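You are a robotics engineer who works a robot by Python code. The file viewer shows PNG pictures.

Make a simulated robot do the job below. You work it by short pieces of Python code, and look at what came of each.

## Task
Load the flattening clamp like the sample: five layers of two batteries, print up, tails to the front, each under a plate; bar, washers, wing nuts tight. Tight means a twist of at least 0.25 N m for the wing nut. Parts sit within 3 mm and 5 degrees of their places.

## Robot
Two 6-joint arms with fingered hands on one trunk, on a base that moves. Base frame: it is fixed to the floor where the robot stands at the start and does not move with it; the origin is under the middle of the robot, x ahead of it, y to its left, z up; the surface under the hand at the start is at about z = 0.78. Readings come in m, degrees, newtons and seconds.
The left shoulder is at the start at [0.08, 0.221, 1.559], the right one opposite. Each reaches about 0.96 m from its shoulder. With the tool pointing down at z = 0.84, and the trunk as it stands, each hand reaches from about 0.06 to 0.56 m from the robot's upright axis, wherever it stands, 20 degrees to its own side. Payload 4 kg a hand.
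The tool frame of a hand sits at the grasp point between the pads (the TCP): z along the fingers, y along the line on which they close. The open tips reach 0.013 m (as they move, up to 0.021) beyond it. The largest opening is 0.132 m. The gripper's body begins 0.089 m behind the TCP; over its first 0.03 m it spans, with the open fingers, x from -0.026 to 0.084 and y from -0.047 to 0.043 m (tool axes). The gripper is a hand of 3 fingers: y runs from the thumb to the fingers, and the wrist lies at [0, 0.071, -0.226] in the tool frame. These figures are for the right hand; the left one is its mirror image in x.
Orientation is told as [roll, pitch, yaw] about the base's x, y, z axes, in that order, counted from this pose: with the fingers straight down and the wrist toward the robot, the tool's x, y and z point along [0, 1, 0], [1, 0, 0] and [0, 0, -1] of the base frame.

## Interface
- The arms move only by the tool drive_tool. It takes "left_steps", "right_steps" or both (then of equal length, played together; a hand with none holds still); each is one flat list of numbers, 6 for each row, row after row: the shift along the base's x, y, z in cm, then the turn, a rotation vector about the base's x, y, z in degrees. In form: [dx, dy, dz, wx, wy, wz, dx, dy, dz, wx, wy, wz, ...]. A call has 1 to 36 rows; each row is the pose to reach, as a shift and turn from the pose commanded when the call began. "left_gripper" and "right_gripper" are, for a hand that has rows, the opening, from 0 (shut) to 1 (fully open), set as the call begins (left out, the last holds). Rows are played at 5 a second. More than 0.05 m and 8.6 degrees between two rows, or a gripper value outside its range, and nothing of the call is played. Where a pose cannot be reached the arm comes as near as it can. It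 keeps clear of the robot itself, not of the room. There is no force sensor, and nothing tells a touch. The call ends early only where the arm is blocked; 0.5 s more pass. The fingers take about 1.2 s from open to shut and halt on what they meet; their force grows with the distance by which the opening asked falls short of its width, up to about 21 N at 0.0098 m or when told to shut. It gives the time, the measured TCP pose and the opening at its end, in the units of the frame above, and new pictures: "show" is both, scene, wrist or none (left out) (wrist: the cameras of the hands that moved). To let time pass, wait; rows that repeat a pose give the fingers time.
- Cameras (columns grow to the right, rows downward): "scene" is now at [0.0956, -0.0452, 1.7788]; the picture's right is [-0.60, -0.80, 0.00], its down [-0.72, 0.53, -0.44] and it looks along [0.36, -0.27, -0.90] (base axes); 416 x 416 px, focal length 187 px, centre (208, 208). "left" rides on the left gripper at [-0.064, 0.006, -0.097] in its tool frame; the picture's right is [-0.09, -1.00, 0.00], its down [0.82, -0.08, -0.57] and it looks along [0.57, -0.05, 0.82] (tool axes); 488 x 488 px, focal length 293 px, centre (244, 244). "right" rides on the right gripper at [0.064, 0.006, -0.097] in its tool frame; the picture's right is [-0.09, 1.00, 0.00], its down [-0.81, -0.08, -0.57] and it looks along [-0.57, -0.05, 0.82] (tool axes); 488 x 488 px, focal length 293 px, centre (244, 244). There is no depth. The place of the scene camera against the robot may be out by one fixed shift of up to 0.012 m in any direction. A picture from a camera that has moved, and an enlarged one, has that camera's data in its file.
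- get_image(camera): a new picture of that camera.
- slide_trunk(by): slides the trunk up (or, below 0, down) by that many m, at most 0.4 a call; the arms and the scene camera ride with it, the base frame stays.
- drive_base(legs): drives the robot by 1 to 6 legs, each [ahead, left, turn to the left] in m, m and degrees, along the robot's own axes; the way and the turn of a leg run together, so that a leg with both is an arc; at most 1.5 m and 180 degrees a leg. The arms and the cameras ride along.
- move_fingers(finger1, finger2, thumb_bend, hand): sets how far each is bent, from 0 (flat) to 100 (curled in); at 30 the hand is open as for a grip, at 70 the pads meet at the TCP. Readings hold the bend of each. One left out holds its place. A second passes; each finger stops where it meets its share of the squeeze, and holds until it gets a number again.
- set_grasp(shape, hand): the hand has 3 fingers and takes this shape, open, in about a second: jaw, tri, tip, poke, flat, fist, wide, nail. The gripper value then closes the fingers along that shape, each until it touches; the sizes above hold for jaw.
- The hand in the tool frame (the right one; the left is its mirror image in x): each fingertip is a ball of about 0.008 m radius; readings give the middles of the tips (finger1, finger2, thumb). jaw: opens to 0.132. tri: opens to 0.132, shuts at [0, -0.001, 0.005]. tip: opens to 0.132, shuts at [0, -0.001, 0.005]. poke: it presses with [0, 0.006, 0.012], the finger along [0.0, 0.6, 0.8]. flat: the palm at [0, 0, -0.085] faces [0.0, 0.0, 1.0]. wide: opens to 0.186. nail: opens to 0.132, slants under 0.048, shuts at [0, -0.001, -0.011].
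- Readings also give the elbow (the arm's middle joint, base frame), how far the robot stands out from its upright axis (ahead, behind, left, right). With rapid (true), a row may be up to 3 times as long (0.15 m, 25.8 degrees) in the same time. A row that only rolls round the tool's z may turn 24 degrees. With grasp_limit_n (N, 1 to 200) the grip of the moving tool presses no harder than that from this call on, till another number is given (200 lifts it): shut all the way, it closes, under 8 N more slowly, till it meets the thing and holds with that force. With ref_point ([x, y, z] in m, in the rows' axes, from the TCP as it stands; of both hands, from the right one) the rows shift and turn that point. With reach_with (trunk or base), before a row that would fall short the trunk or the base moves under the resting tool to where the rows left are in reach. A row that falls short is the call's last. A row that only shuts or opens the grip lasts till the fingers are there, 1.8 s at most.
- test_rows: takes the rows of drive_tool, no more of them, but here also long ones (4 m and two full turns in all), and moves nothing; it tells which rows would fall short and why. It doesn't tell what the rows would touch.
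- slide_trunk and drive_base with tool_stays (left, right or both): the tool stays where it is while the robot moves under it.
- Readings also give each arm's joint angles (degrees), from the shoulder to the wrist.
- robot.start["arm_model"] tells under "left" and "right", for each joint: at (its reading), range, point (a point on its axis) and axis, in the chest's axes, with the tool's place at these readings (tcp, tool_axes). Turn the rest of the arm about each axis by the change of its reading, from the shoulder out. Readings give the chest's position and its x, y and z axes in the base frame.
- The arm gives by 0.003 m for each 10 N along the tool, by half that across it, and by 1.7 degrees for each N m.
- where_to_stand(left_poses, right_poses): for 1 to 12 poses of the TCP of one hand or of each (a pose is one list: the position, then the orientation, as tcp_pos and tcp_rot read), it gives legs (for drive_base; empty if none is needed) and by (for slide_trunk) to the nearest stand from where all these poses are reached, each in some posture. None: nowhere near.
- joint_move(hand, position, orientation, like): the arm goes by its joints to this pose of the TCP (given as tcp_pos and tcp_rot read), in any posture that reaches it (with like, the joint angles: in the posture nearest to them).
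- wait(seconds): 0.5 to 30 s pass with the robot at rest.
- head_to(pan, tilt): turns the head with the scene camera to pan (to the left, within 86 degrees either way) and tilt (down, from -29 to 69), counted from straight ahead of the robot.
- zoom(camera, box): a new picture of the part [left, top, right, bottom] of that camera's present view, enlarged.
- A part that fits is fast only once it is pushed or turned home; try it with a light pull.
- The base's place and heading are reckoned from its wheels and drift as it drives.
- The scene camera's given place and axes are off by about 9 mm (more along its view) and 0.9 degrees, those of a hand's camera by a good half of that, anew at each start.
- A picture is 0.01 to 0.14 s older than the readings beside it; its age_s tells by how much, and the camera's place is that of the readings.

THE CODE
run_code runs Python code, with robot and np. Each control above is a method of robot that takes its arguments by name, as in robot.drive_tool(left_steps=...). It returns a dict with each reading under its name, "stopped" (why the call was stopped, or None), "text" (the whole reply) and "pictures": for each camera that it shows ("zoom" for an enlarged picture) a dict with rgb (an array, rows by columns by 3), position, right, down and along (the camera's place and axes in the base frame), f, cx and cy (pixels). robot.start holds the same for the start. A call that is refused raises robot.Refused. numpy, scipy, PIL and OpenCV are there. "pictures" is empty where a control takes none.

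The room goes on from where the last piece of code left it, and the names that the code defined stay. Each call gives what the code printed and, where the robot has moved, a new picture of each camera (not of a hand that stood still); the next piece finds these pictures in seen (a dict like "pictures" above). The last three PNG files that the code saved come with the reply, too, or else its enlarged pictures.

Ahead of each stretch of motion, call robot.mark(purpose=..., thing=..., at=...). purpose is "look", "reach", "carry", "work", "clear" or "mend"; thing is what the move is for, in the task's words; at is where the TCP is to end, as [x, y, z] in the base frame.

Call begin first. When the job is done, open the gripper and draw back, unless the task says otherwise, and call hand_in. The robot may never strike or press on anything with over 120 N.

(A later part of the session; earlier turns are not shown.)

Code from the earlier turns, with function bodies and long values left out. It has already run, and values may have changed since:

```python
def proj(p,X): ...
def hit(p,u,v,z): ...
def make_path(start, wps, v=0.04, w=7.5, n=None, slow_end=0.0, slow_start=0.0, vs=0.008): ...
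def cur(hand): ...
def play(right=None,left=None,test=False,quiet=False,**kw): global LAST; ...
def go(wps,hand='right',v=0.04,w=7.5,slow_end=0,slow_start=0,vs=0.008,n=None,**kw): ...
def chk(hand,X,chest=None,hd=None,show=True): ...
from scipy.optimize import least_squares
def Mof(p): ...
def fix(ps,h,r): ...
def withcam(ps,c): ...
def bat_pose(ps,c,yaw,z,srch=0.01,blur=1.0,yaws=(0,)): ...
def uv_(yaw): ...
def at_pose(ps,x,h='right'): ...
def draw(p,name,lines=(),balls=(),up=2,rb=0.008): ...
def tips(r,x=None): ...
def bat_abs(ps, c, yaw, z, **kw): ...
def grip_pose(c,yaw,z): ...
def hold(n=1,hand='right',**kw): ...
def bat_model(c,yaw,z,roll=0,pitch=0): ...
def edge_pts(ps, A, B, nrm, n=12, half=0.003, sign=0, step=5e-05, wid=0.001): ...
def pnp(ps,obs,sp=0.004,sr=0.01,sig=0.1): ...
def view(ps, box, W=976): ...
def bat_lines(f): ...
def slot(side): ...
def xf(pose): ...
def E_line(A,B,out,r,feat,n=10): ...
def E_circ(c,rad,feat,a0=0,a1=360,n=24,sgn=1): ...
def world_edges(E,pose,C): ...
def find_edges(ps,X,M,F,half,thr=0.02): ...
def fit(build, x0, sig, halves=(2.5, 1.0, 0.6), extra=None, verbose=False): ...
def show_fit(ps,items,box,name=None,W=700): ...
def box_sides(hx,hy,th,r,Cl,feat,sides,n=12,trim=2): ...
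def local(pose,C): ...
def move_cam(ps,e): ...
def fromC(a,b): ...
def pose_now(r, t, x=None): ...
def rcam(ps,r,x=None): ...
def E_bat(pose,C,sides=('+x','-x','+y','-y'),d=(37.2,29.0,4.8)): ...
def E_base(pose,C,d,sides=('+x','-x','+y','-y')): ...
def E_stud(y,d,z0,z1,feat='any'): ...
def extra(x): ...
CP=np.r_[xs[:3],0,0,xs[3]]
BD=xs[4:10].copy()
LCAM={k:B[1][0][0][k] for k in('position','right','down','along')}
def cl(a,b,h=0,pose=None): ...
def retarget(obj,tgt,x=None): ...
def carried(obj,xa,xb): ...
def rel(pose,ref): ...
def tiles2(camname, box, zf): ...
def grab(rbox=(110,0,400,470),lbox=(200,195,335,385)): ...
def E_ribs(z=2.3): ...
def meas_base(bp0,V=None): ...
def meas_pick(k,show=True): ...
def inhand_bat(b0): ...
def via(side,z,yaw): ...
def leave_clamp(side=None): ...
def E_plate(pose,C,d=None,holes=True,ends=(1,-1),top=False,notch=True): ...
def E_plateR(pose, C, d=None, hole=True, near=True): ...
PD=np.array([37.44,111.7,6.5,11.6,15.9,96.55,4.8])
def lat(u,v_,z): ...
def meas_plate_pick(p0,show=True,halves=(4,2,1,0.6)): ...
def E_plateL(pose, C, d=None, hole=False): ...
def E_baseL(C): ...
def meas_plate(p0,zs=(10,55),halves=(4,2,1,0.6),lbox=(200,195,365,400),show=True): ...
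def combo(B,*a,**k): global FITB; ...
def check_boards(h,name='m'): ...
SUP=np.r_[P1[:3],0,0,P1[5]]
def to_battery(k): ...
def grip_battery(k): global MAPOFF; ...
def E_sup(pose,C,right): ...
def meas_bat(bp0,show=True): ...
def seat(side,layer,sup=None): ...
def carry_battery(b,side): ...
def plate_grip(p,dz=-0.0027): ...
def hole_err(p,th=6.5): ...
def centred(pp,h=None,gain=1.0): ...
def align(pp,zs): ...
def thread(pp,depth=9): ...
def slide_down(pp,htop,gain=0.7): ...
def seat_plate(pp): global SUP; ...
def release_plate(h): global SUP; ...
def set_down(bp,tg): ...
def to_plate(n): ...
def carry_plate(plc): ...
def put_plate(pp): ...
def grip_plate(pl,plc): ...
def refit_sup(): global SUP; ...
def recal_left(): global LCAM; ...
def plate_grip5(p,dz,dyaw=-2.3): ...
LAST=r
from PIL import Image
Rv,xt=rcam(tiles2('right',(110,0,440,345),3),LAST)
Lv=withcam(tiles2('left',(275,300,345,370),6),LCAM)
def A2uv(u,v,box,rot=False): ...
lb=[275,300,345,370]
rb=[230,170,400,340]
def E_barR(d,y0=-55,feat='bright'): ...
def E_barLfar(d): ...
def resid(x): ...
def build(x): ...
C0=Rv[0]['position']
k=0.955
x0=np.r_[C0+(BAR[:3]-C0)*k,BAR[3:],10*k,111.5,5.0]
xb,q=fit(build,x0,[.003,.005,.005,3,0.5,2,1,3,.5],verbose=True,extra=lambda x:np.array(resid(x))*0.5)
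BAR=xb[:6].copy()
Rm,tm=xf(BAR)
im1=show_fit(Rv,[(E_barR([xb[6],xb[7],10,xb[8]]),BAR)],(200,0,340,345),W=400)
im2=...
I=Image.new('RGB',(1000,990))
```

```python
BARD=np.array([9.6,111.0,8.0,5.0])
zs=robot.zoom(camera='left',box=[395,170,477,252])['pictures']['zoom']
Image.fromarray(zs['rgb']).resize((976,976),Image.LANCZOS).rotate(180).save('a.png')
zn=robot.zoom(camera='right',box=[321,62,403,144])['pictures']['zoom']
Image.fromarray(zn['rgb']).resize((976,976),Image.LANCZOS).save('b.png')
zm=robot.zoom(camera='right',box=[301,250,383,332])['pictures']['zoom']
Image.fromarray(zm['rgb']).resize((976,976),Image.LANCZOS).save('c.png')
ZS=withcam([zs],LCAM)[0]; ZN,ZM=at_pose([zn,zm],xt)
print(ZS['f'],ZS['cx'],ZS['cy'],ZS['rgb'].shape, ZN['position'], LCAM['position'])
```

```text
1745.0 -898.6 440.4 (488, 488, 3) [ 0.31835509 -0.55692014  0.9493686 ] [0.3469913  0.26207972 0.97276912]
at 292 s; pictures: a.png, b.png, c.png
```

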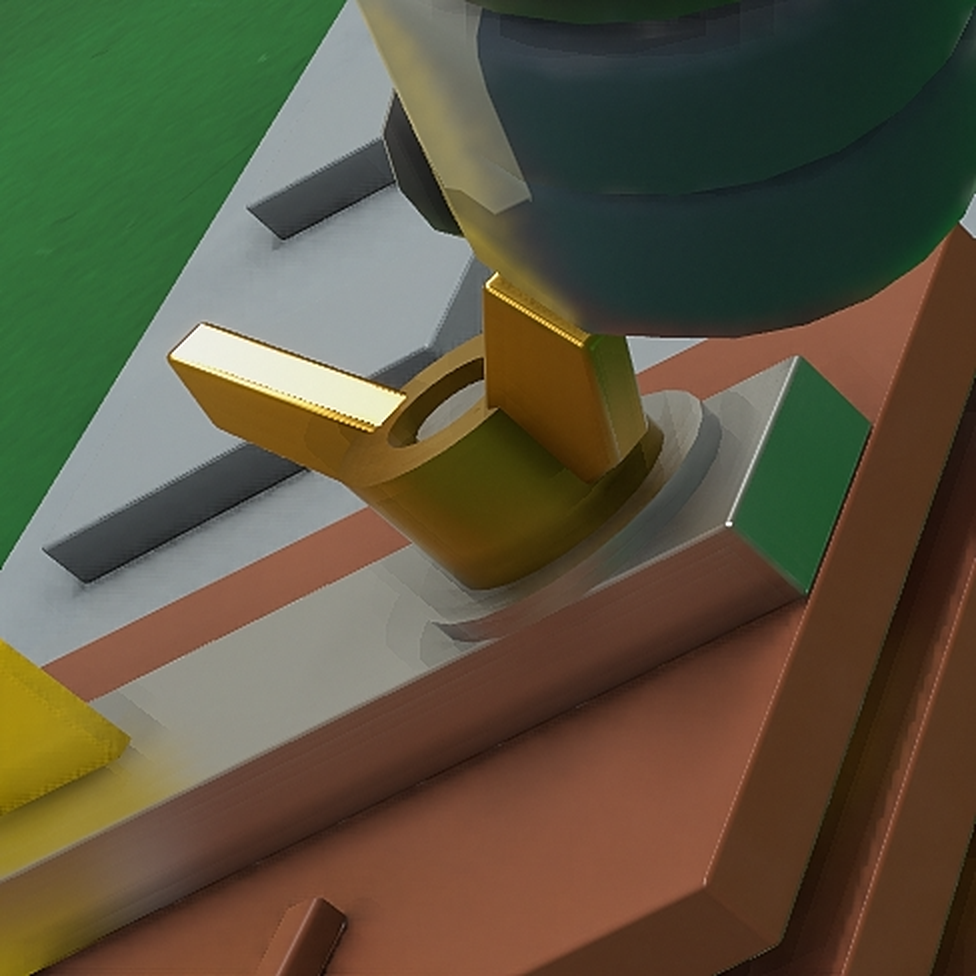

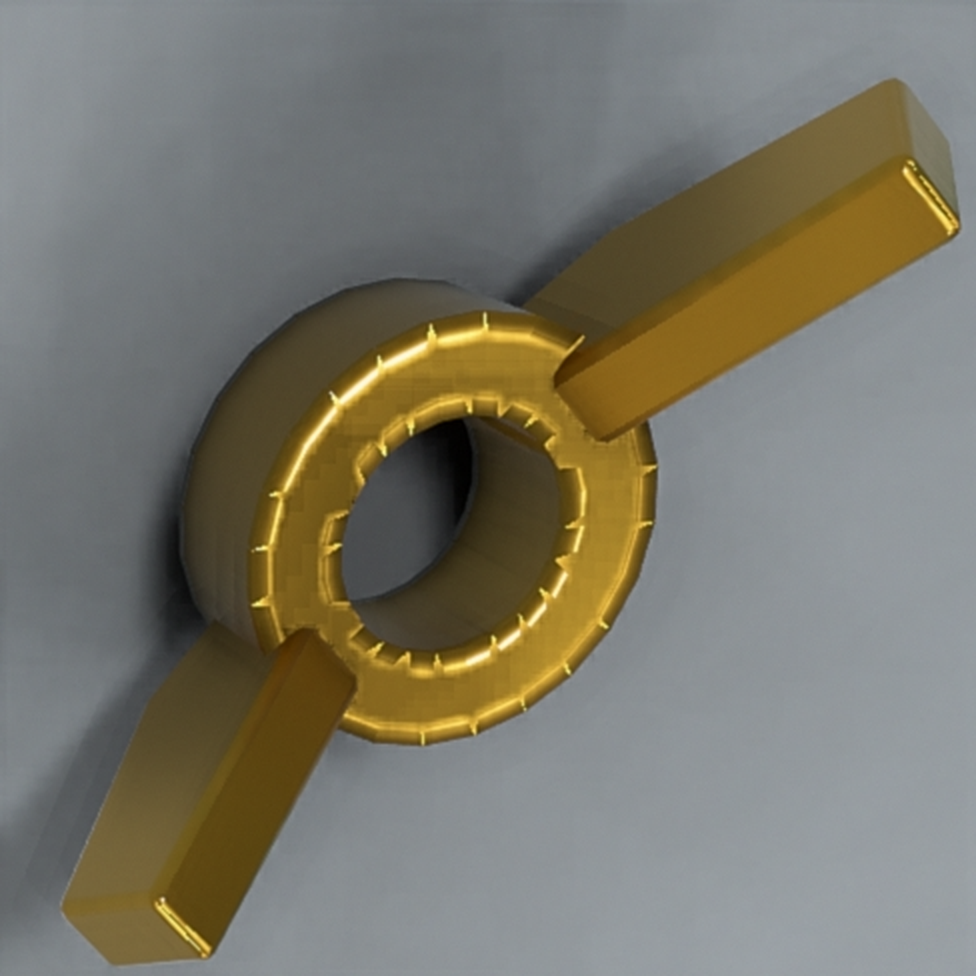

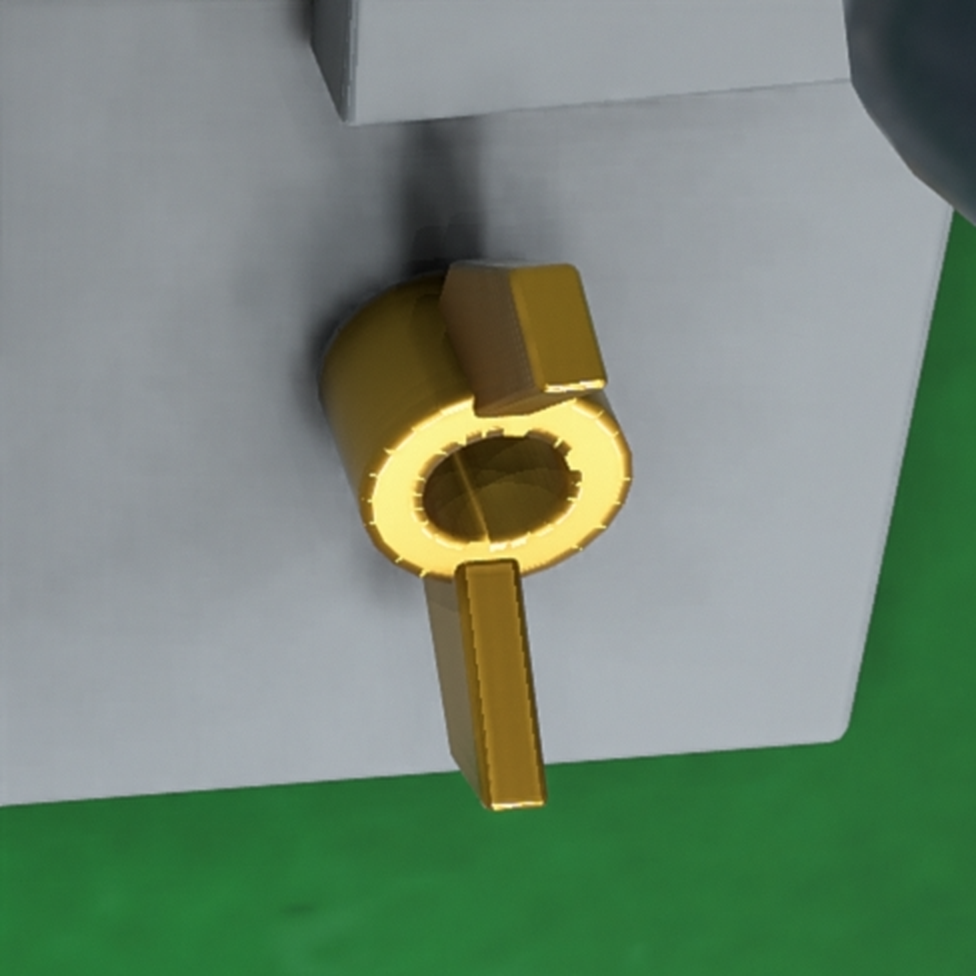

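```python
ZT=0.789
def nutW(n,r,t,z):
    c,s=np.cos(np.radians(n[2])),np.sin(np.radians(n[2])); return np.array([n[0]+(c*r-s*t)/1000,n[1]+(s*r+c*t)/1000,ZT+z/1000])
def res_nut(x,det=False):
    n2=x[0:3]; n1=x[3:6]; rh,h,rb,t,r1,r2,z2,r3,z3,rbase,r4,z4=x[6:]
    out=[]
    def P(cam,n,r,tt,z,uv): out.extend(proj(cam,nutW(n,r,tt,z))*2-uv)
    def Cc(cam,n,rad,z,pts):
        a=np.linspace(0,2*np.pi,1440); U=proj(cam,np.stack([n[0]+rad/1000*np.cos(a),n[1]+rad/1000*np.sin(a),0*a+ZT+z/1000],1))*2; m=U.mean(0)
        for p in pts:
            d=np.linalg.norm(U-p,axis=1); i=d.argmin(); nn=U[(i+1)%1439]-U[i-1]; nn=np.array([nn[1],-nn[0]])/np.linalg.norm(nn); out.append(float((p-U[i])@nn))
    # nut 2: +r toward wing A (back-left); camera side = -t
    P(ZN,n2,r2,-t,z2,(158,897));P(ZN,n2,r2,t,z2,(212,957));P(ZN,n2,r3,-t,z3,(62,908));P(ZN,n2,r3,t,z3,(112,963))
    P(ZN,n2,r1,-t,h,(313,629));P(ZN,n2,r1,t,h,(357,683))
    P(ZN,n2,-r2,-t,z2,(908,158));P(ZN,n2,-r2,t,z2,(960,232));P(ZN,n2,-r3,-t,z3,(892,79));P(ZN,n2,-r1,-t,h,(555,381));P(ZN,n2,-r1,t,h,(604,440))
    P(ZN,n2,-r4,-t,z4,(605,238));P(ZN,n2,r4,-t,z4,(145,705))
    Cc(ZN,n2,rh,h,np.array([(249,565),(478,311),(657,480),(420,745),(333,395),(608,630)]))
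    Cc(ZN,n2,rb,h,np.array([(335,545),(570,490),(480,416),(420,650),(520,615),(385,462)]))
    Cc(ZN,n2,rbase,0,np.array([(180,520),(410,277),(290,312),(215,400)]))
    # nut 1: +r toward +y (far wing); picture left = +x = -t
    P(ZM,n1,-r2,-t,z2,(543,390));P(ZM,n1,-r2,t,z2,(606,385));P(ZM,n1,-r3,-t,z3,(510,267));P(ZM,n1,-r3,t,z3,(577,265));P(ZM,n1,-r1,-t,h,(475,412))
    P(ZM,n1,r1,-t,h,(458,565));P(ZM,n1,r1,t,h,(519,562));P(ZM,n1,r2,-t,z2,(490,809));P(ZM,n1,r2,t,z2,(546,805));P(ZM,n1,r3,-t,z3,(453,755))
    Cc(ZM,n1,rh,h,np.array([(362,500),(632,465),(400,565),(582,551),(420,418)]))
    Cc(ZM,n1,rbase,0,np.array([(321,375),(400,283),(345,322)]))
    return np.array(out)
c2=hit(ZN,455/2,528/2,0.799); c1=hit(ZM,497/2,488/2,0.799)
x0=np.r_[c2[:2],45,c1[:2],85,7.5,10,4,1.8,5.5,20,20,20,13,8,10,4]
s=least_squares(res_nut,x0,x_scale=np.r_[.001,.001,1,.001,.001,1,np.ones(12)],loss='soft_l1',f_scale=3,diff_step=None)
print(s.x[:6].round(4)); print(dict(zip('rh,h,rb,t,r1,r2,z2,r3,z3,rbase,r4,z4'.split(','),s.x[6:].round(2)))); print(np.round(s.fun).astype(int))
NUT2,NUT1,ND=s.x[:3].copy(),s.x[3:6].copy(),s.x[6:].copy()
for nm,P in (('tipA',nutW(NUT2,ND[5],0,ND[6])),('nut2',nutW(NUT2,0,0,0)),('nut1',nutW(NUT1,0,0,0))): print(nm,(local(np.r_[BAR[:3],0,0,BAR[5]],P)*1000).round(1))
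# washer 1
def bw(x): return [(Rv,[E_circ([0,0,0],x[3],'bright',n=28),E_circ([0,0,0],x[4],'bright',n=16,sgn=-1)],np.r_[x[:3],0,0,0])]
w0=hit(Rv[0],*A2uv(718,213,rb),0.791)
xw,q=fit(bw,np.r_[w0,11,4.5],[.002,.002,1e-5,2,2],verbose=True); print(xw.round(4))
Image.fromarray(view(Rv,(325,175,385,235),W=700)['rgb']).save('a.png')
```

```text
[ 0.27   -0.5205 36.2667  0.2813 -0.4019 83.2027]
{'rh': np.float64(7.83), 'h': np.float64(10.57), 'rb': np.float64(4.35), 't': np.float64(1.66), 'r1': np.float64(5.93), 'r2': np.float64(16.68), 'z2': np.float64(20.14), 'r3': np.float64(19.44), 'z3': np.float64(13.35), 'rbase': np.float64(7.94), 'r4': np.float64(11.59), 'z4': np.float64(3.02)}
[-1  3 -1  0 -1  0  1 -1 -6 -1  1  3 -1  3 -1  0  0 -1 -1 -2  1  1  1 -6  2 -6 -4 -3  1  0  4  1 -7 -4  2  3 -1  3  1  0 -5  0  1  0  0  0  2  2 -4 -1  2  4  2
 -2 -3 -3 -1  1  0  0  1 -1  0  1  2 -1 -1  4 -1  1]
tipA [-33.5 -19.5   6.4]
nut2 [-45.7 -30.8 -13.7]
nut1 [-47.9  88.2 -13.7]
44/44 med 0.03 sd [0.     0.     0.     0.0263 0.037 ]
[ 0.2697 -0.4615  0.791  10.6449  4.4311]
at 292 s; pictures: a.png
```

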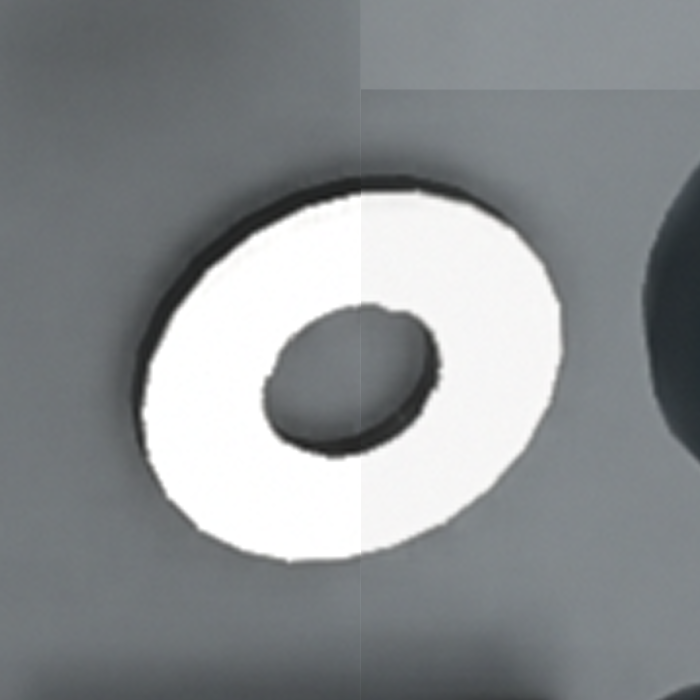

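```python
Rm,tm=xf(BAR)
lev=np.r_[tm,0,0,BAR[5]]
xl=np.r_[cl(0,9,-0.3,lev),0,0,180+BAR[5]]
G=retarget(lev,BAR,xl); print(G)
A=G.copy(); A[2]+=0.028
X=make_path(cur('right'),[A,G],v=0.012,slow_end=0.008,vs=0.005)
print(len(X)); print(X.round(4)); chk('right',X)
robot.mark(purpose='reach',thing='bar',at=[float(a) for a in G[:3]])
r=play(right=X,right_gripper=0.032/0.132)
Rv2,xt2=rcam(tiles2('right',(150,120,420,400),3),LAST); print(xt2)
v=view(Rv2,(120,100,440,420))
draw(v,'a',lines=[[cl(a,b,0,BAR) for a,b in ((9.6,-20),(9.6,111),(-9.6,111),(-9.6,-20))]],balls=tips(r,xt2),up=1)
```

```text
[  0.31996992  -0.48605222   0.80290794  -3.05312044  -0.10337936 173.53536245]
8
[[  0.3252  -0.4904   0.8518  -0.6219  -0.0211 172.7905]
 [  0.3219  -0.4877   0.8428  -2.1548  -0.073  173.2601]
 [  0.32    -0.4861   0.8322  -3.041   -0.103  173.5316]
 [  0.32    -0.4861   0.8213  -3.0531  -0.1034 173.5354]
 [  0.32    -0.4861   0.8135  -3.0531  -0.1034 173.5354]
 [  0.32    -0.4861   0.8086  -3.0531  -0.1034 173.5354]
 [  0.32    -0.4861   0.8044  -3.0531  -0.1034 173.5354]
 [  0.32    -0.4861   0.8029  -3.0531  -0.1034 173.5354]]
right [20, 21, 22, 24, 26, 27, 27, 28] last q [   4  -34    0  119  -20  -50 -144]
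right t 294.6 pos [ 0.3201 -0.487   0.8036] rot [-2.5, -0.3, 173.8] err mm [ 0.1 -0.9  0.7] deg [-0.53  0.26  0.27] w 0.0316 q [3.8, -34.2, 0.0, 120.0, -20.2, -50.4, -143.3] chest z 1.4239 stopped None
[  0.32017943  -0.48721779   0.80270849  -2.57470516  -0.29966829 173.72899257]
at 295 s; pictures: scene, right, a.png
```

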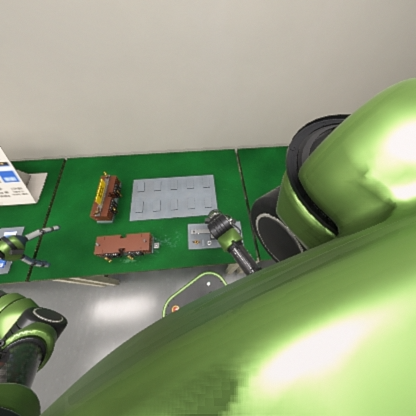

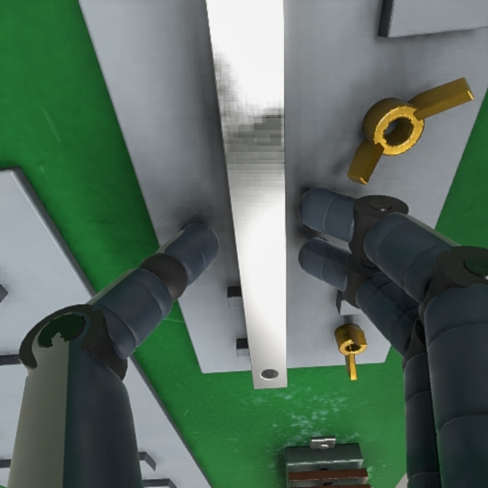

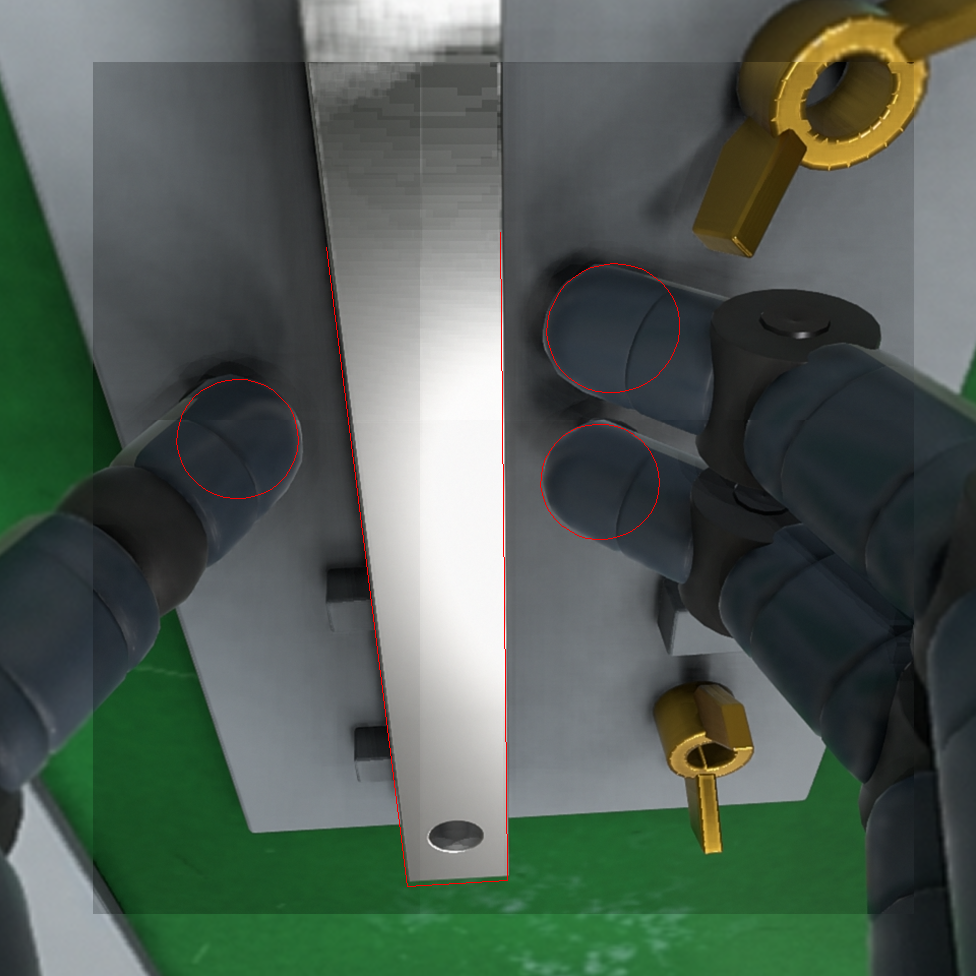

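```python
r=hold(1,right_gripper=0.0,grasp_limit_n=16)
print(r['right_fingertips'])
w0=r['right_grip_width']
if 0.014<w0<0.022:
    x=cur('right'); x[2]+=0.02; x[3]=x[4]=0; x[5]=174.6
    H=np.r_[cl(0,9,78.7+4+8),0,0,174.8]
    robot.mark(purpose='carry',thing='bar',at=[float(a) for a in H[:3]])
    r=go([x],v=0.008); print(r['right_fingertips'])
Rv3,xt3=rcam(tiles2('right',(170,0,330,420),3),LAST); print(xt3)
B0=carried(BAR,xt2,xt3)
xb,q=fit(lambda x:[(Rv3,E_barR(BARD,y0=-45),x)],B0,[.002,.002,.002,3,3,2],verbose=True)
print(B0.round(4),xb.round(4)); BARh=xb.copy()
print('TCP in bar',(local(BARh,xt3[:3])*1000).round(1))
show_fit(Rv3,[(E_barR(BARD,y0=-45),BARh)],(120,0,400,420),'a',W=640)
```

```text
right t 296.1 pos [ 0.3199 -0.488   0.8015] rot [-2.5, -0.3, 173.8] err mm [-0.1 -1.9 -1.4] deg [-0.53  0.26  0.27] w 0.017 q [3.8, -34.2, 0.0, 119.8, -20.2, -50.3, -143.2] chest z 1.4239 stopped None
[[0.0126, 0.0161, 0.0053], [-0.0117, 0.0155, 0.0045], [-0.0001, -0.0161, 0.0032]]
right t 297.7 pos [ 0.3199 -0.4878  0.8238] rot [0.3, -0.2, 174.6] err mm [-0.1 -1.7  0.9] deg [-0.28  0.23  0.  ] w 0.0169 q [0.5, -34.1, 0.0, 123.3, -23.1, -55.8, -142.6] chest z 1.4238 stopped None
[[0.0126, 0.0161, 0.0053], [-0.0117, 0.0155, 0.0045], [-0.0001, -0.0161, 0.0032]]
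[  0.32031844  -0.48699167   0.82299534   0.28824228  -0.14884    174.52298768]
70/76 med 0.03 sd [0.     0.0003 0.0002 0.1367 0.4742 0.0301]
[ 0.3192 -0.4948  0.8234  0.1907 -0.0569 -5.6606] [ 0.3195 -0.494   0.8222  2.2326 -1.8326 -5.6052]
TCP in bar [0.2 7.1 0.5]
at 298 s; pictures: scene, right, a.png
```

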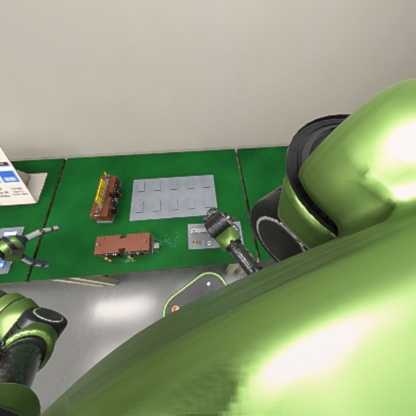

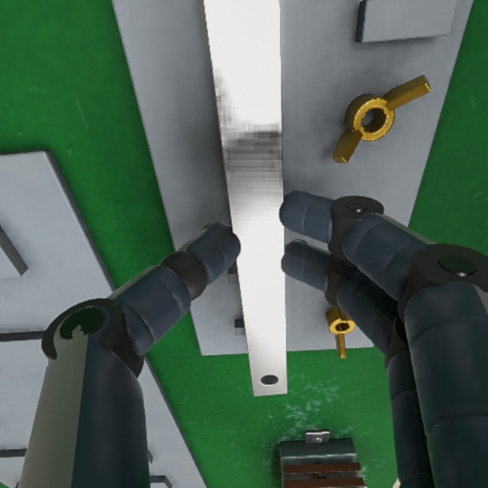

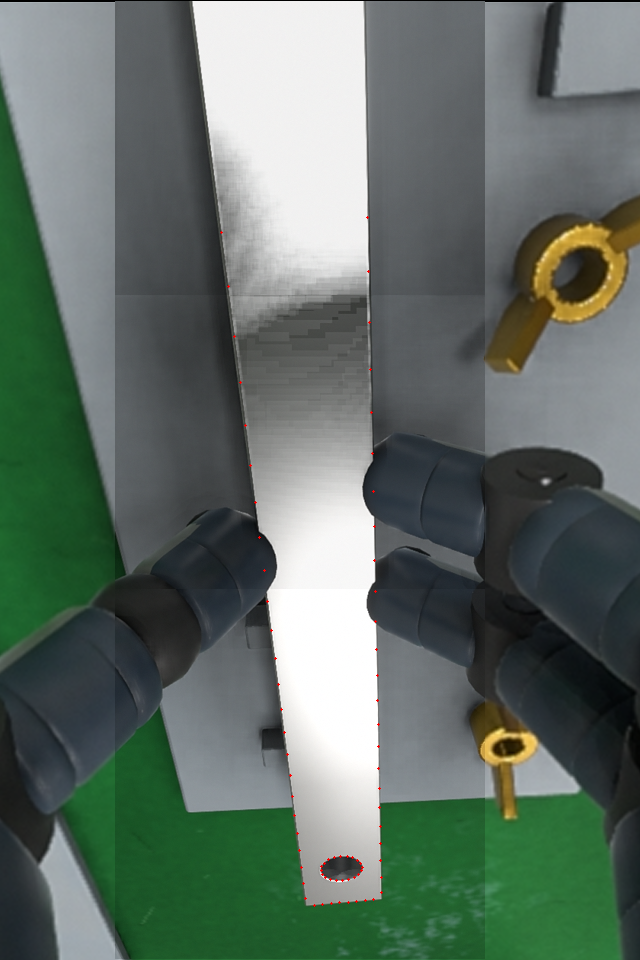

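```python
Rv3,xt3=rcam(tiles2('right',(170,0,330,420),3),LAST)
xb,q=fit(lambda x:[(Rv3,E_barR(BARD,y0=-45),x)],BARh,[.002,.002,.002,3,3,2],verbose=True)
print(BARh.round(4),xb.round(4)); BARh=xb.copy()
Lv=withcam(tiles2('left',(270,300,350,380),6),LCAM)
hw,hl=BARD[:2]
E=[E_line([hw,-hl,0],[hw,hl,0],[1,0,0],0,'any',24),E_line([-hw,-hl,0],[-hw,hl,0],[-1,0,0],0,'any',24),E_line([-hw,hl,0],[hw,hl,0],[0,1,0],0,'any',8),E_line([-hw,hl,-8],[hw,hl,-8],[0,1,0],0,'any',8),E_line([-hw,-hl,0],[hw,-hl,0],[0,-1,0],0,'any',8),E_circ([0,96.55,0],5,'any'),E_circ([0,-96.55,0],5,'any')]
show_fit(Lv,[(E,BARh)],(285,315,335,365),W=900).rotate(180).save('a.png')
```

```text
70/76 med 0.02 sd [0.     0.0003 0.0002 0.1364 0.4725 0.0301]
[ 0.3195 -0.494   0.8222  2.2326 -1.8326 -5.6052] [ 0.3195 -0.494   0.8222  2.2371 -1.87   -5.6068]
at 298 s; pictures: a.png
```

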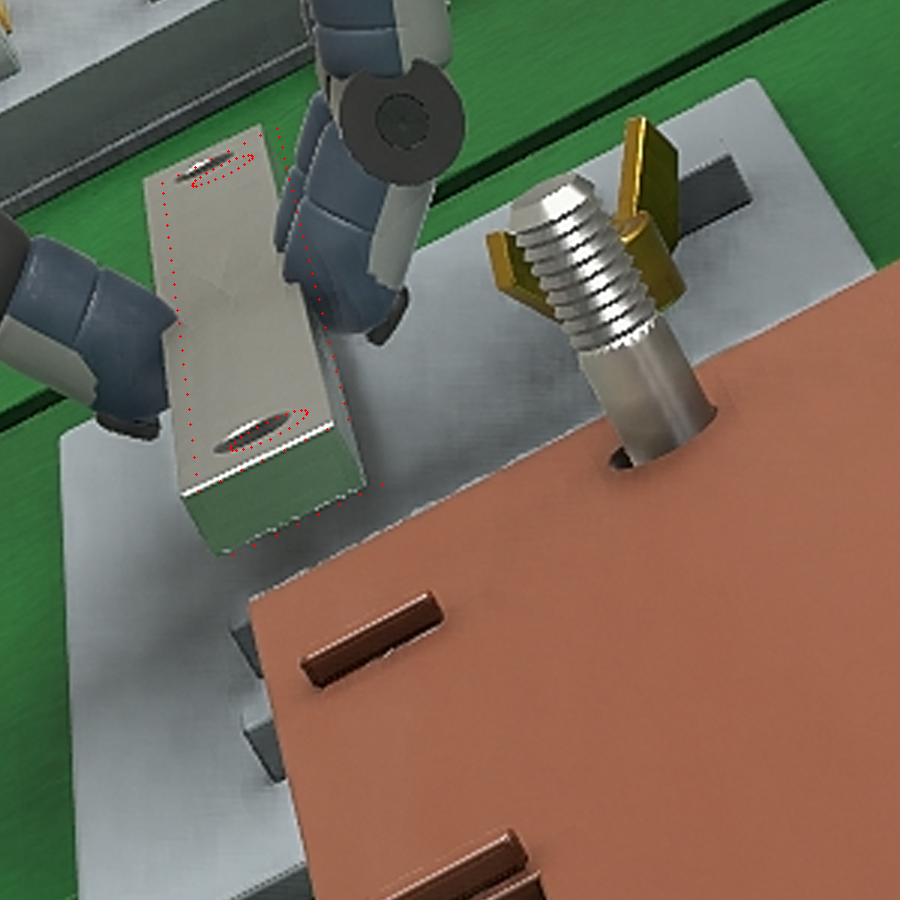

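```python
tgt=np.r_[cl(0,0,78.7+4.5+8),0,0,CP[5]]
Bc=carried(BARh,xt3,cur('right'))
H=retarget(Bc,tgt); print(H)
x=cur('right')
w1=x.copy(); w1[:3]=[0.3195,-0.47,0.86]; w1[3:]=x[3:]*0.6+H[3:]*0.4
w2=H.copy(); w2[:3]=[0.318,-0.385,0.903]
w3=H.copy(); w3[:3]=[H[0],-0.20,0.908]
w4=H.copy(); w4[:3]=[H[0],H[1]-0.012,0.903]
X=make_path(x,[w1,w2,w3,w4,H],v=0.032,slow_end=0.012,slow_start=0.004,vs=0.007)
print(len(X)); chk('right',X)
print(np.c_[X[:,1],X[:,2]].round(3).tolist())
robot.mark(purpose='carry',thing='bar',at=[float(a) for a in H[:3]])
r=play(right=X); print(r['right_fingertips'])
Rv4,Lv4,xt4=grab(rbox=(150,0,360,470),lbox=(215,240,335,375))
B0=carried(BARh,xt3,xt4)
def E_barL(d):
    hw,hl,th,hr=d
    return [E_line([hw,20,0],[hw,hl-2,0],[1,0,0],0,'any',14),E_line([-hw,30,0],[-hw,hl-2,0],[-1,0,0],0,'any',14),E_line([hw,-hl+3,0],[hw,-50,0],[1,0,0],0,'any',8),E_line([-hw,-hl+3,0],[-hw,-60,0],[-1,0,0],0,'any',8),
            E_line([-hw+2,hl,0],[hw-2,hl,0],[0,1,1],0,'any',8),E_line([-hw+2,hl,-th],[hw-2,hl,-th],[0,1,-1],0,'any',8),E_line([-hw+2,-hl,0],[hw-2,-hl,0],[0,-1,0],0,'any',8),E_circ([0,96.55,0],hr,'any',n=20,sgn=-1)]
Es=E_stud(96.55,BD,60,76)+E_stud(-96.55,BD,60,76)
im1=show_fit(Rv4,[(E_barR(BARD,y0=-45),B0),(Es,CP)],(150,0,360,470),W=440)
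im2=show_fit(Lv4,[(E_barL(BARD),B0),(Es,CP)],(235,265,335,400),W=700).rotate(180)
I=Image.new('RGB',(1140,990)); I.paste(im1,(0,0)); I.paste(im2,(440,0)); I.save('a.png')
print(rel(B0,CP).round(2))
```

```text
[  0.31650368  -0.07955294   0.89164107   2.522517    -2.02232114 174.85647932]
20
right [24, 23, 21, 18, 17, 17, 19, 22, 23, 21, 19, 18, 18, 18, 18, 19, 20, 21, 21, 22] last q [ -47   21    0   81  -37  -93 -109]
[[-0.486, 0.825], [-0.484, 0.832], [-0.479, 0.846], [-0.465, 0.866], [-0.439, 0.885], [-0.41, 0.898], [-0.379, 0.903], [-0.348, 0.905], [-0.316, 0.906], [-0.285, 0.907], [-0.253, 0.908], [-0.221, 0.908], [-0.19, 0.908], [-0.158, 0.907], [-0.127, 0.906], [-0.103, 0.905], [-0.091, 0.903], [-0.085, 0.899], [-0.081, 0.894], [-0.08, 0.892]]
right t 302.0 pos [ 0.3147 -0.0803  0.8919] rot [2.7, -2.2, 174.9] err mm [-1.8 -0.7  0.3] deg [-0.16  0.19  0.05] w 0.0168 q [-47.3, 20.0, 0.0, 82.4, -37.6, -94.3, -109.1] chest z 1.4238 stopped None
[[0.0126, 0.0161, 0.0053], [-0.0117, 0.0155, 0.0045], [-0.0001, -0.0161, 0.0032]]
[-0.03 -0.59 91.34 -0.2   0.14  0.06]
at 302 s; pictures: scene, right, a.png
```

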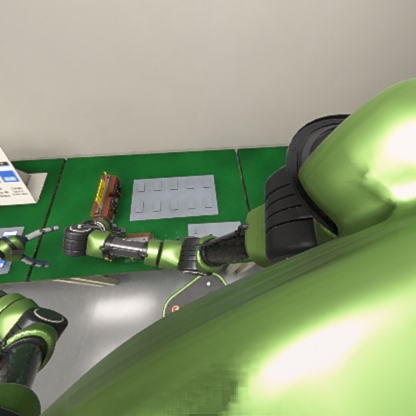

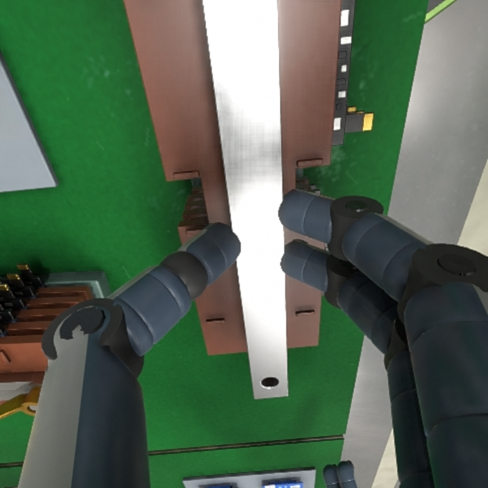

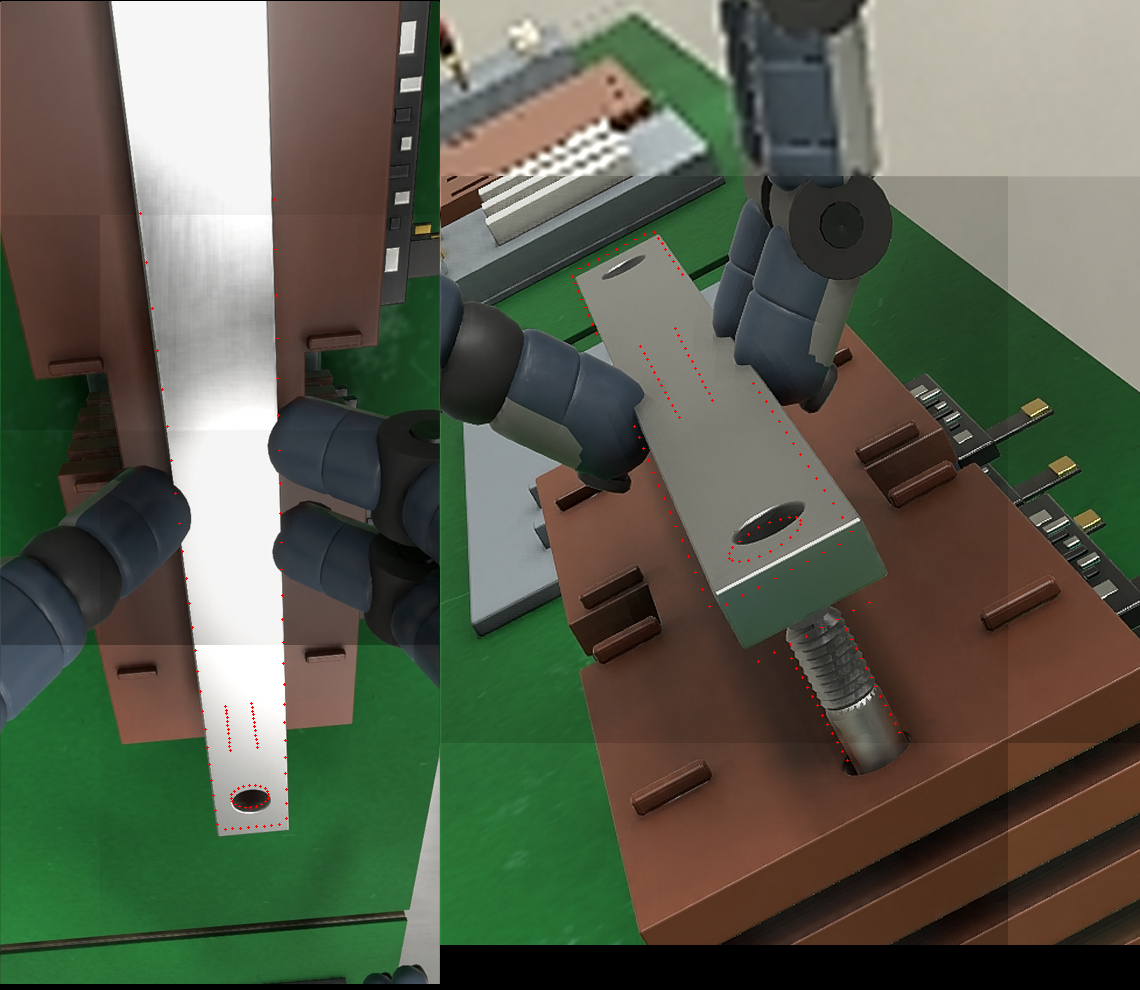

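```python
def E_topR():
    hx,hy,th,nw,nd,hy2,hr=PD; E=[]; r=0.4
    for sx in (1,-1):
        E.append(E_line([sx*(hx-r),55,-r],[sx*(hx-r),hy-2,-r],[sx,0,.3],r,'brown',12))
        E.append(E_line([sx*(hx-r),-16,-r],[sx*(hx-r),-70,-r],[sx,0,.3],r,'brown',12))
        E.append(E_line([sx*(hx-7),-(nw+r),-r],[sx*(hx-1),-(nw+r),-r],[0,1,.3],r,'brown',6))
        E.append(E_line([sx*(hx-2),hy-r,-r],[sx*17,hy-r,-r],[0,1,.3],r,'brown',8))
    return E
def E_topL():
    hx,hy,th,nw,nd,hy2,hr=PD; E=[]; r=0.4
    for sx in (1,-1):
        E.append(E_line([sx*(hx-r),nw+14,-r],[sx*(hx-r),hy-2,-r],[sx,0,.3],r,'brown',12))
        E.append(E_line([sx*(hx-r),-nw-14,-r],[sx*(hx-r),-hy+2,-r],[sx,0,.3],r,'brown',10))
    E.append(E_line([-hx+2,hy-r,-th+r],[hx-2,hy-r,-th+r],[0,1,-1],r,'brown',16))
    return E
def meas_bar(p0,halves=(3,1.5,0.7),zs=(60,65.5),new=True):
    global Rv4,Lv4,xt4
    if new: Rv4,Lv4,xt4=grab(rbox=(130,0,350,420),lbox=(225,265,335,400))
    def build(x):
        Rr=move_cam(Rv4,x[:6]); L=move_cam(Lv4,x[6:12]); p=x[12:18]
        return [(L,E_topL(),SUP),(L,E_stud(96.55,BD,*zs),CP),(Rr,E_topR(),SUP),(Rr,E_barR(BARD,y0=-45),p),(L,E_barL(BARD),p)]
    x,q=fit(build,np.r_[np.zeros(12),p0],np.r_[[.0012]*3,[.15]*3,[.0003]*3,[.05]*3,[.003]*3,[2]*3],halves=halves)
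    print(q,'| camR',np.round(x[:3]*1000,1),np.round(x[3:6],2),'camL',np.round(x[6:9]*1000,1),np.round(x[9:12],2))
    B=build(x); p=x[12:18]
    im1=show_fit(B[2][0],[b[1:] for b in (B[2],B[3])],(140,0,350,420),W=480)
    im2=show_fit(B[0][0],[b[1:] for b in (B[0],B[1],B[4])],(235,265,335,400),W=700).rotate(180)
    I=Image.new('RGB',(1180,960)); I.paste(im1,(0,0)); I.paste(im2,(480,0)); I.save('a.png')
    print('bar in clamp',np.round(rel(p,CP),2),'holes (underside)',[np.round(local(CP,cl(0,s*96.55,-8,p))*1000-[0,s*96.55,0],2) for s in(1,-1)])
    return p
B1=B0.copy(); B1[3]+=0.8; B1[2]+=0.0007
BARm=meas_bar(B1)
```

```text
57/60 med 0.03 18/24 med 0.02 71/76 med 0.02 71/76 med 0.04 61/88 med 0.15 | camR [-0.7  0.2  0. ] [-0.11 -0.01  0.08] camL [ 0.3 -0.4 -0.1] [-0.01 -0.01  0.01]
bar in clamp [-0.64 -0.95 91.56  0.49 -0.06  0.32] holes (underside) [array([-1.18, -0.88, 84.38]), array([-0.09, -0.87, 82.74])]
at 302 s; pictures: a.png
```

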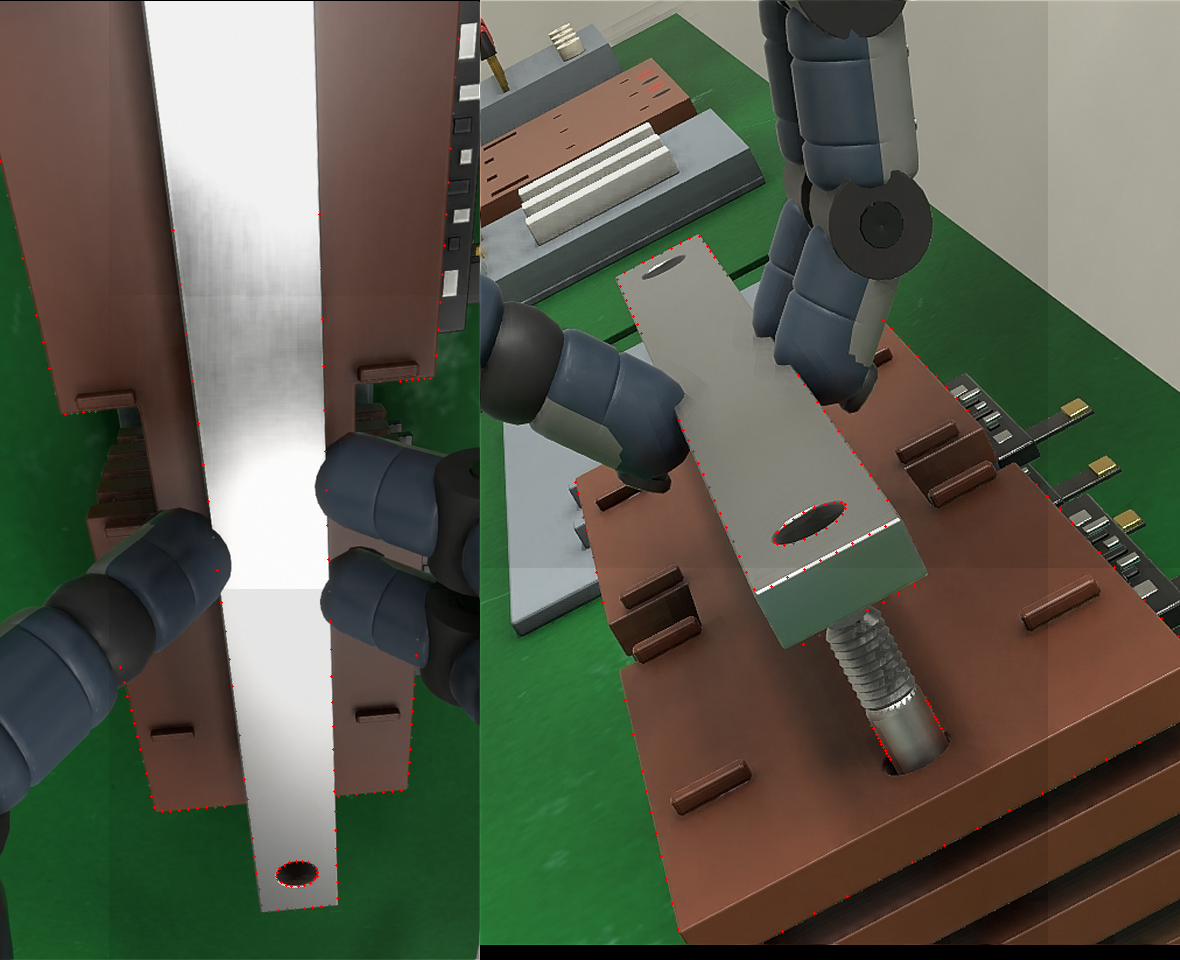

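```python
t1=np.r_[cl(0,0,88.5),BARm[3:5],CP[5]]
t2=np.r_[cl(0,0,81.5),BARm[3:5],CP[5]]
x1=retarget(BARm,t1); x2=retarget(BARm,t2); print(cur('right'),x1,x2)
robot.mark(purpose='carry',thing='bar',at=[float(x2[0]),float(x2[1]),float(x2[2]-0.010)])
X=np.array([x1+[0,0,0.0015,0,0,0],x1,x1*0.67+x2*0.33,x1*0.33+x2*0.67,x2])
r=play(right=X); print(r['right_fingertips'])
BARm=meas_bar(t2,zs=(60,64))
```

```text
[  0.31650368  -0.07955294   0.89164107   2.522517    -2.02232114 174.85647932] [  0.31727205  -0.07867785   0.88858461   2.522517    -2.02232114 174.53350974] [  0.31727205  -0.07867785   0.88158461   2.522517    -2.02232114 174.53350974]
right t 303.4 pos [ 0.3159 -0.0775  0.8802] rot [2.8, -2.1, 174.4] err mm [-1.4  1.2 -1.4] deg [-0.27  0.1  -0.12] w 0.0175 q [-47.2, 20.3, 0.0, 80.3, -37.5, -93.1, -107.6] chest z 1.4238 stopped None
[[0.0126, 0.0161, 0.0053], [-0.0117, 0.0148, 0.0046], [-0.0001, -0.0161, 0.0032]]
49/60 med 0.05 20/24 med 0.01 71/76 med 0.02 71/76 med 0.03 59/88 med 0.16 | camR [-0.1  0.2  0.1] [0.02 0.06 0.11] camL [ 0.4 -0.5 -0. ] [-0.   -0.02 -0.  ]
bar in clamp [ 0.51  0.65 81.32  1.76  0.5  -0.23] holes (underside) [array([ 0.86,  0.85, 76.29]), array([ 0.02,  0.95, 70.36])]
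at 303 s; pictures: scene, right, a.png
```

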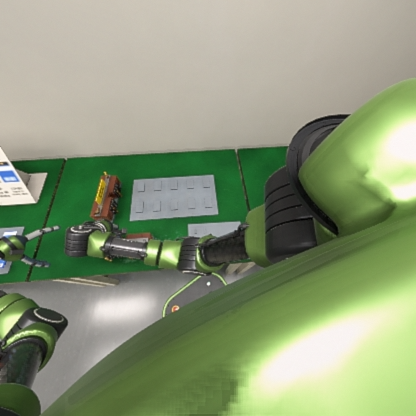

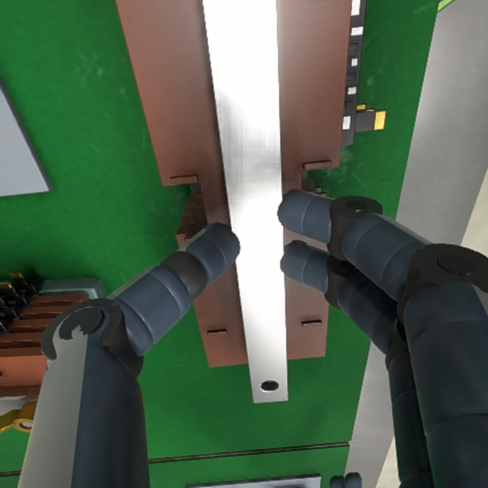

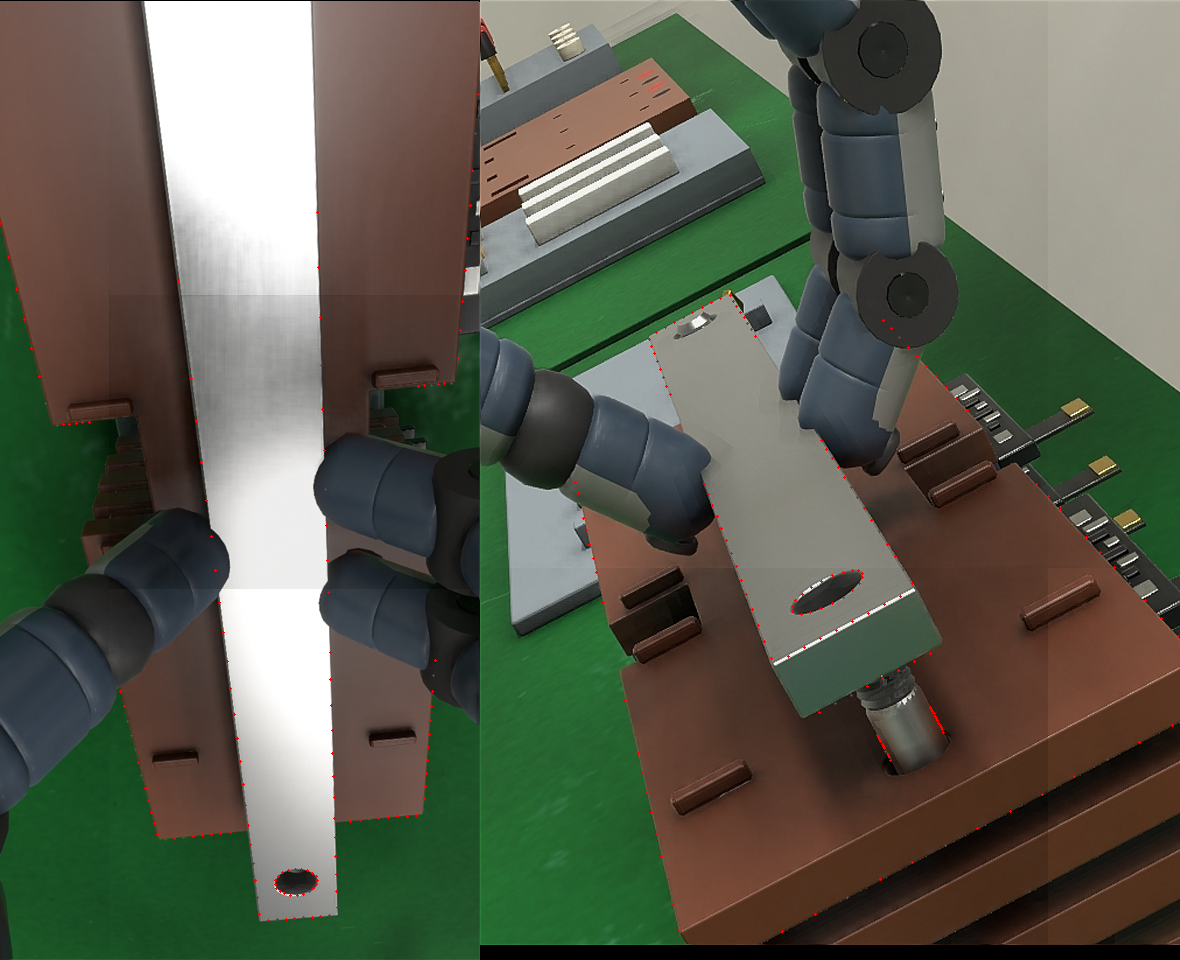

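```python
x0_=cur('right')
d=cl(-0.65,-0.85,0)-cl(0,0,0)
x1=x0_.copy(); x1[:3]+=d; x1[5]+=0.15; x1[2]-=0.0008
x2=x1.copy(); x2[2]=x0_[2]-0.0055
r=play(right=np.array([x1,(x1+x2)/2,x2])); print(r['right_fingertips'])
g=BARm.copy(); g[:3]+=d; g[2]-=0.0055; g[3]=1.5
BARm=meas_bar(g,zs=(60,63))
```

```text
right t 304.4 pos [ 0.3163 -0.08    0.8752] rot [2.8, -2.2, 174.4] err mm [-0.2 -0.5 -0.9] deg [-0.26  0.2  -0.27] w 0.0175 q [-47.3, 20.1, 0.0, 79.7, -37.5, -92.5, -107.1] chest z 1.4238 stopped None
[[0.0126, 0.0161, 0.0053], [-0.0117, 0.0148, 0.0046], [-0.0001, -0.0161, 0.0032]]
48/60 med 0.04 19/24 med 0.01 70/76 med 0.02 71/76 med 0.04 55/88 med 0.15 | camR [-0.5  0.5  0.4] [-0.06 -0.01  0.08] camL [ 0.3 -0.4 -0. ] [-0.   -0.01  0.02]
bar in clamp [-0.31 -0.57 75.98  1.87  0.58 -0.29] holes (underside) [array([ 0.13, -0.36, 71.14]), array([-0.91, -0.25, 64.83])]
at 304 s; pictures: scene, right, a.png
```

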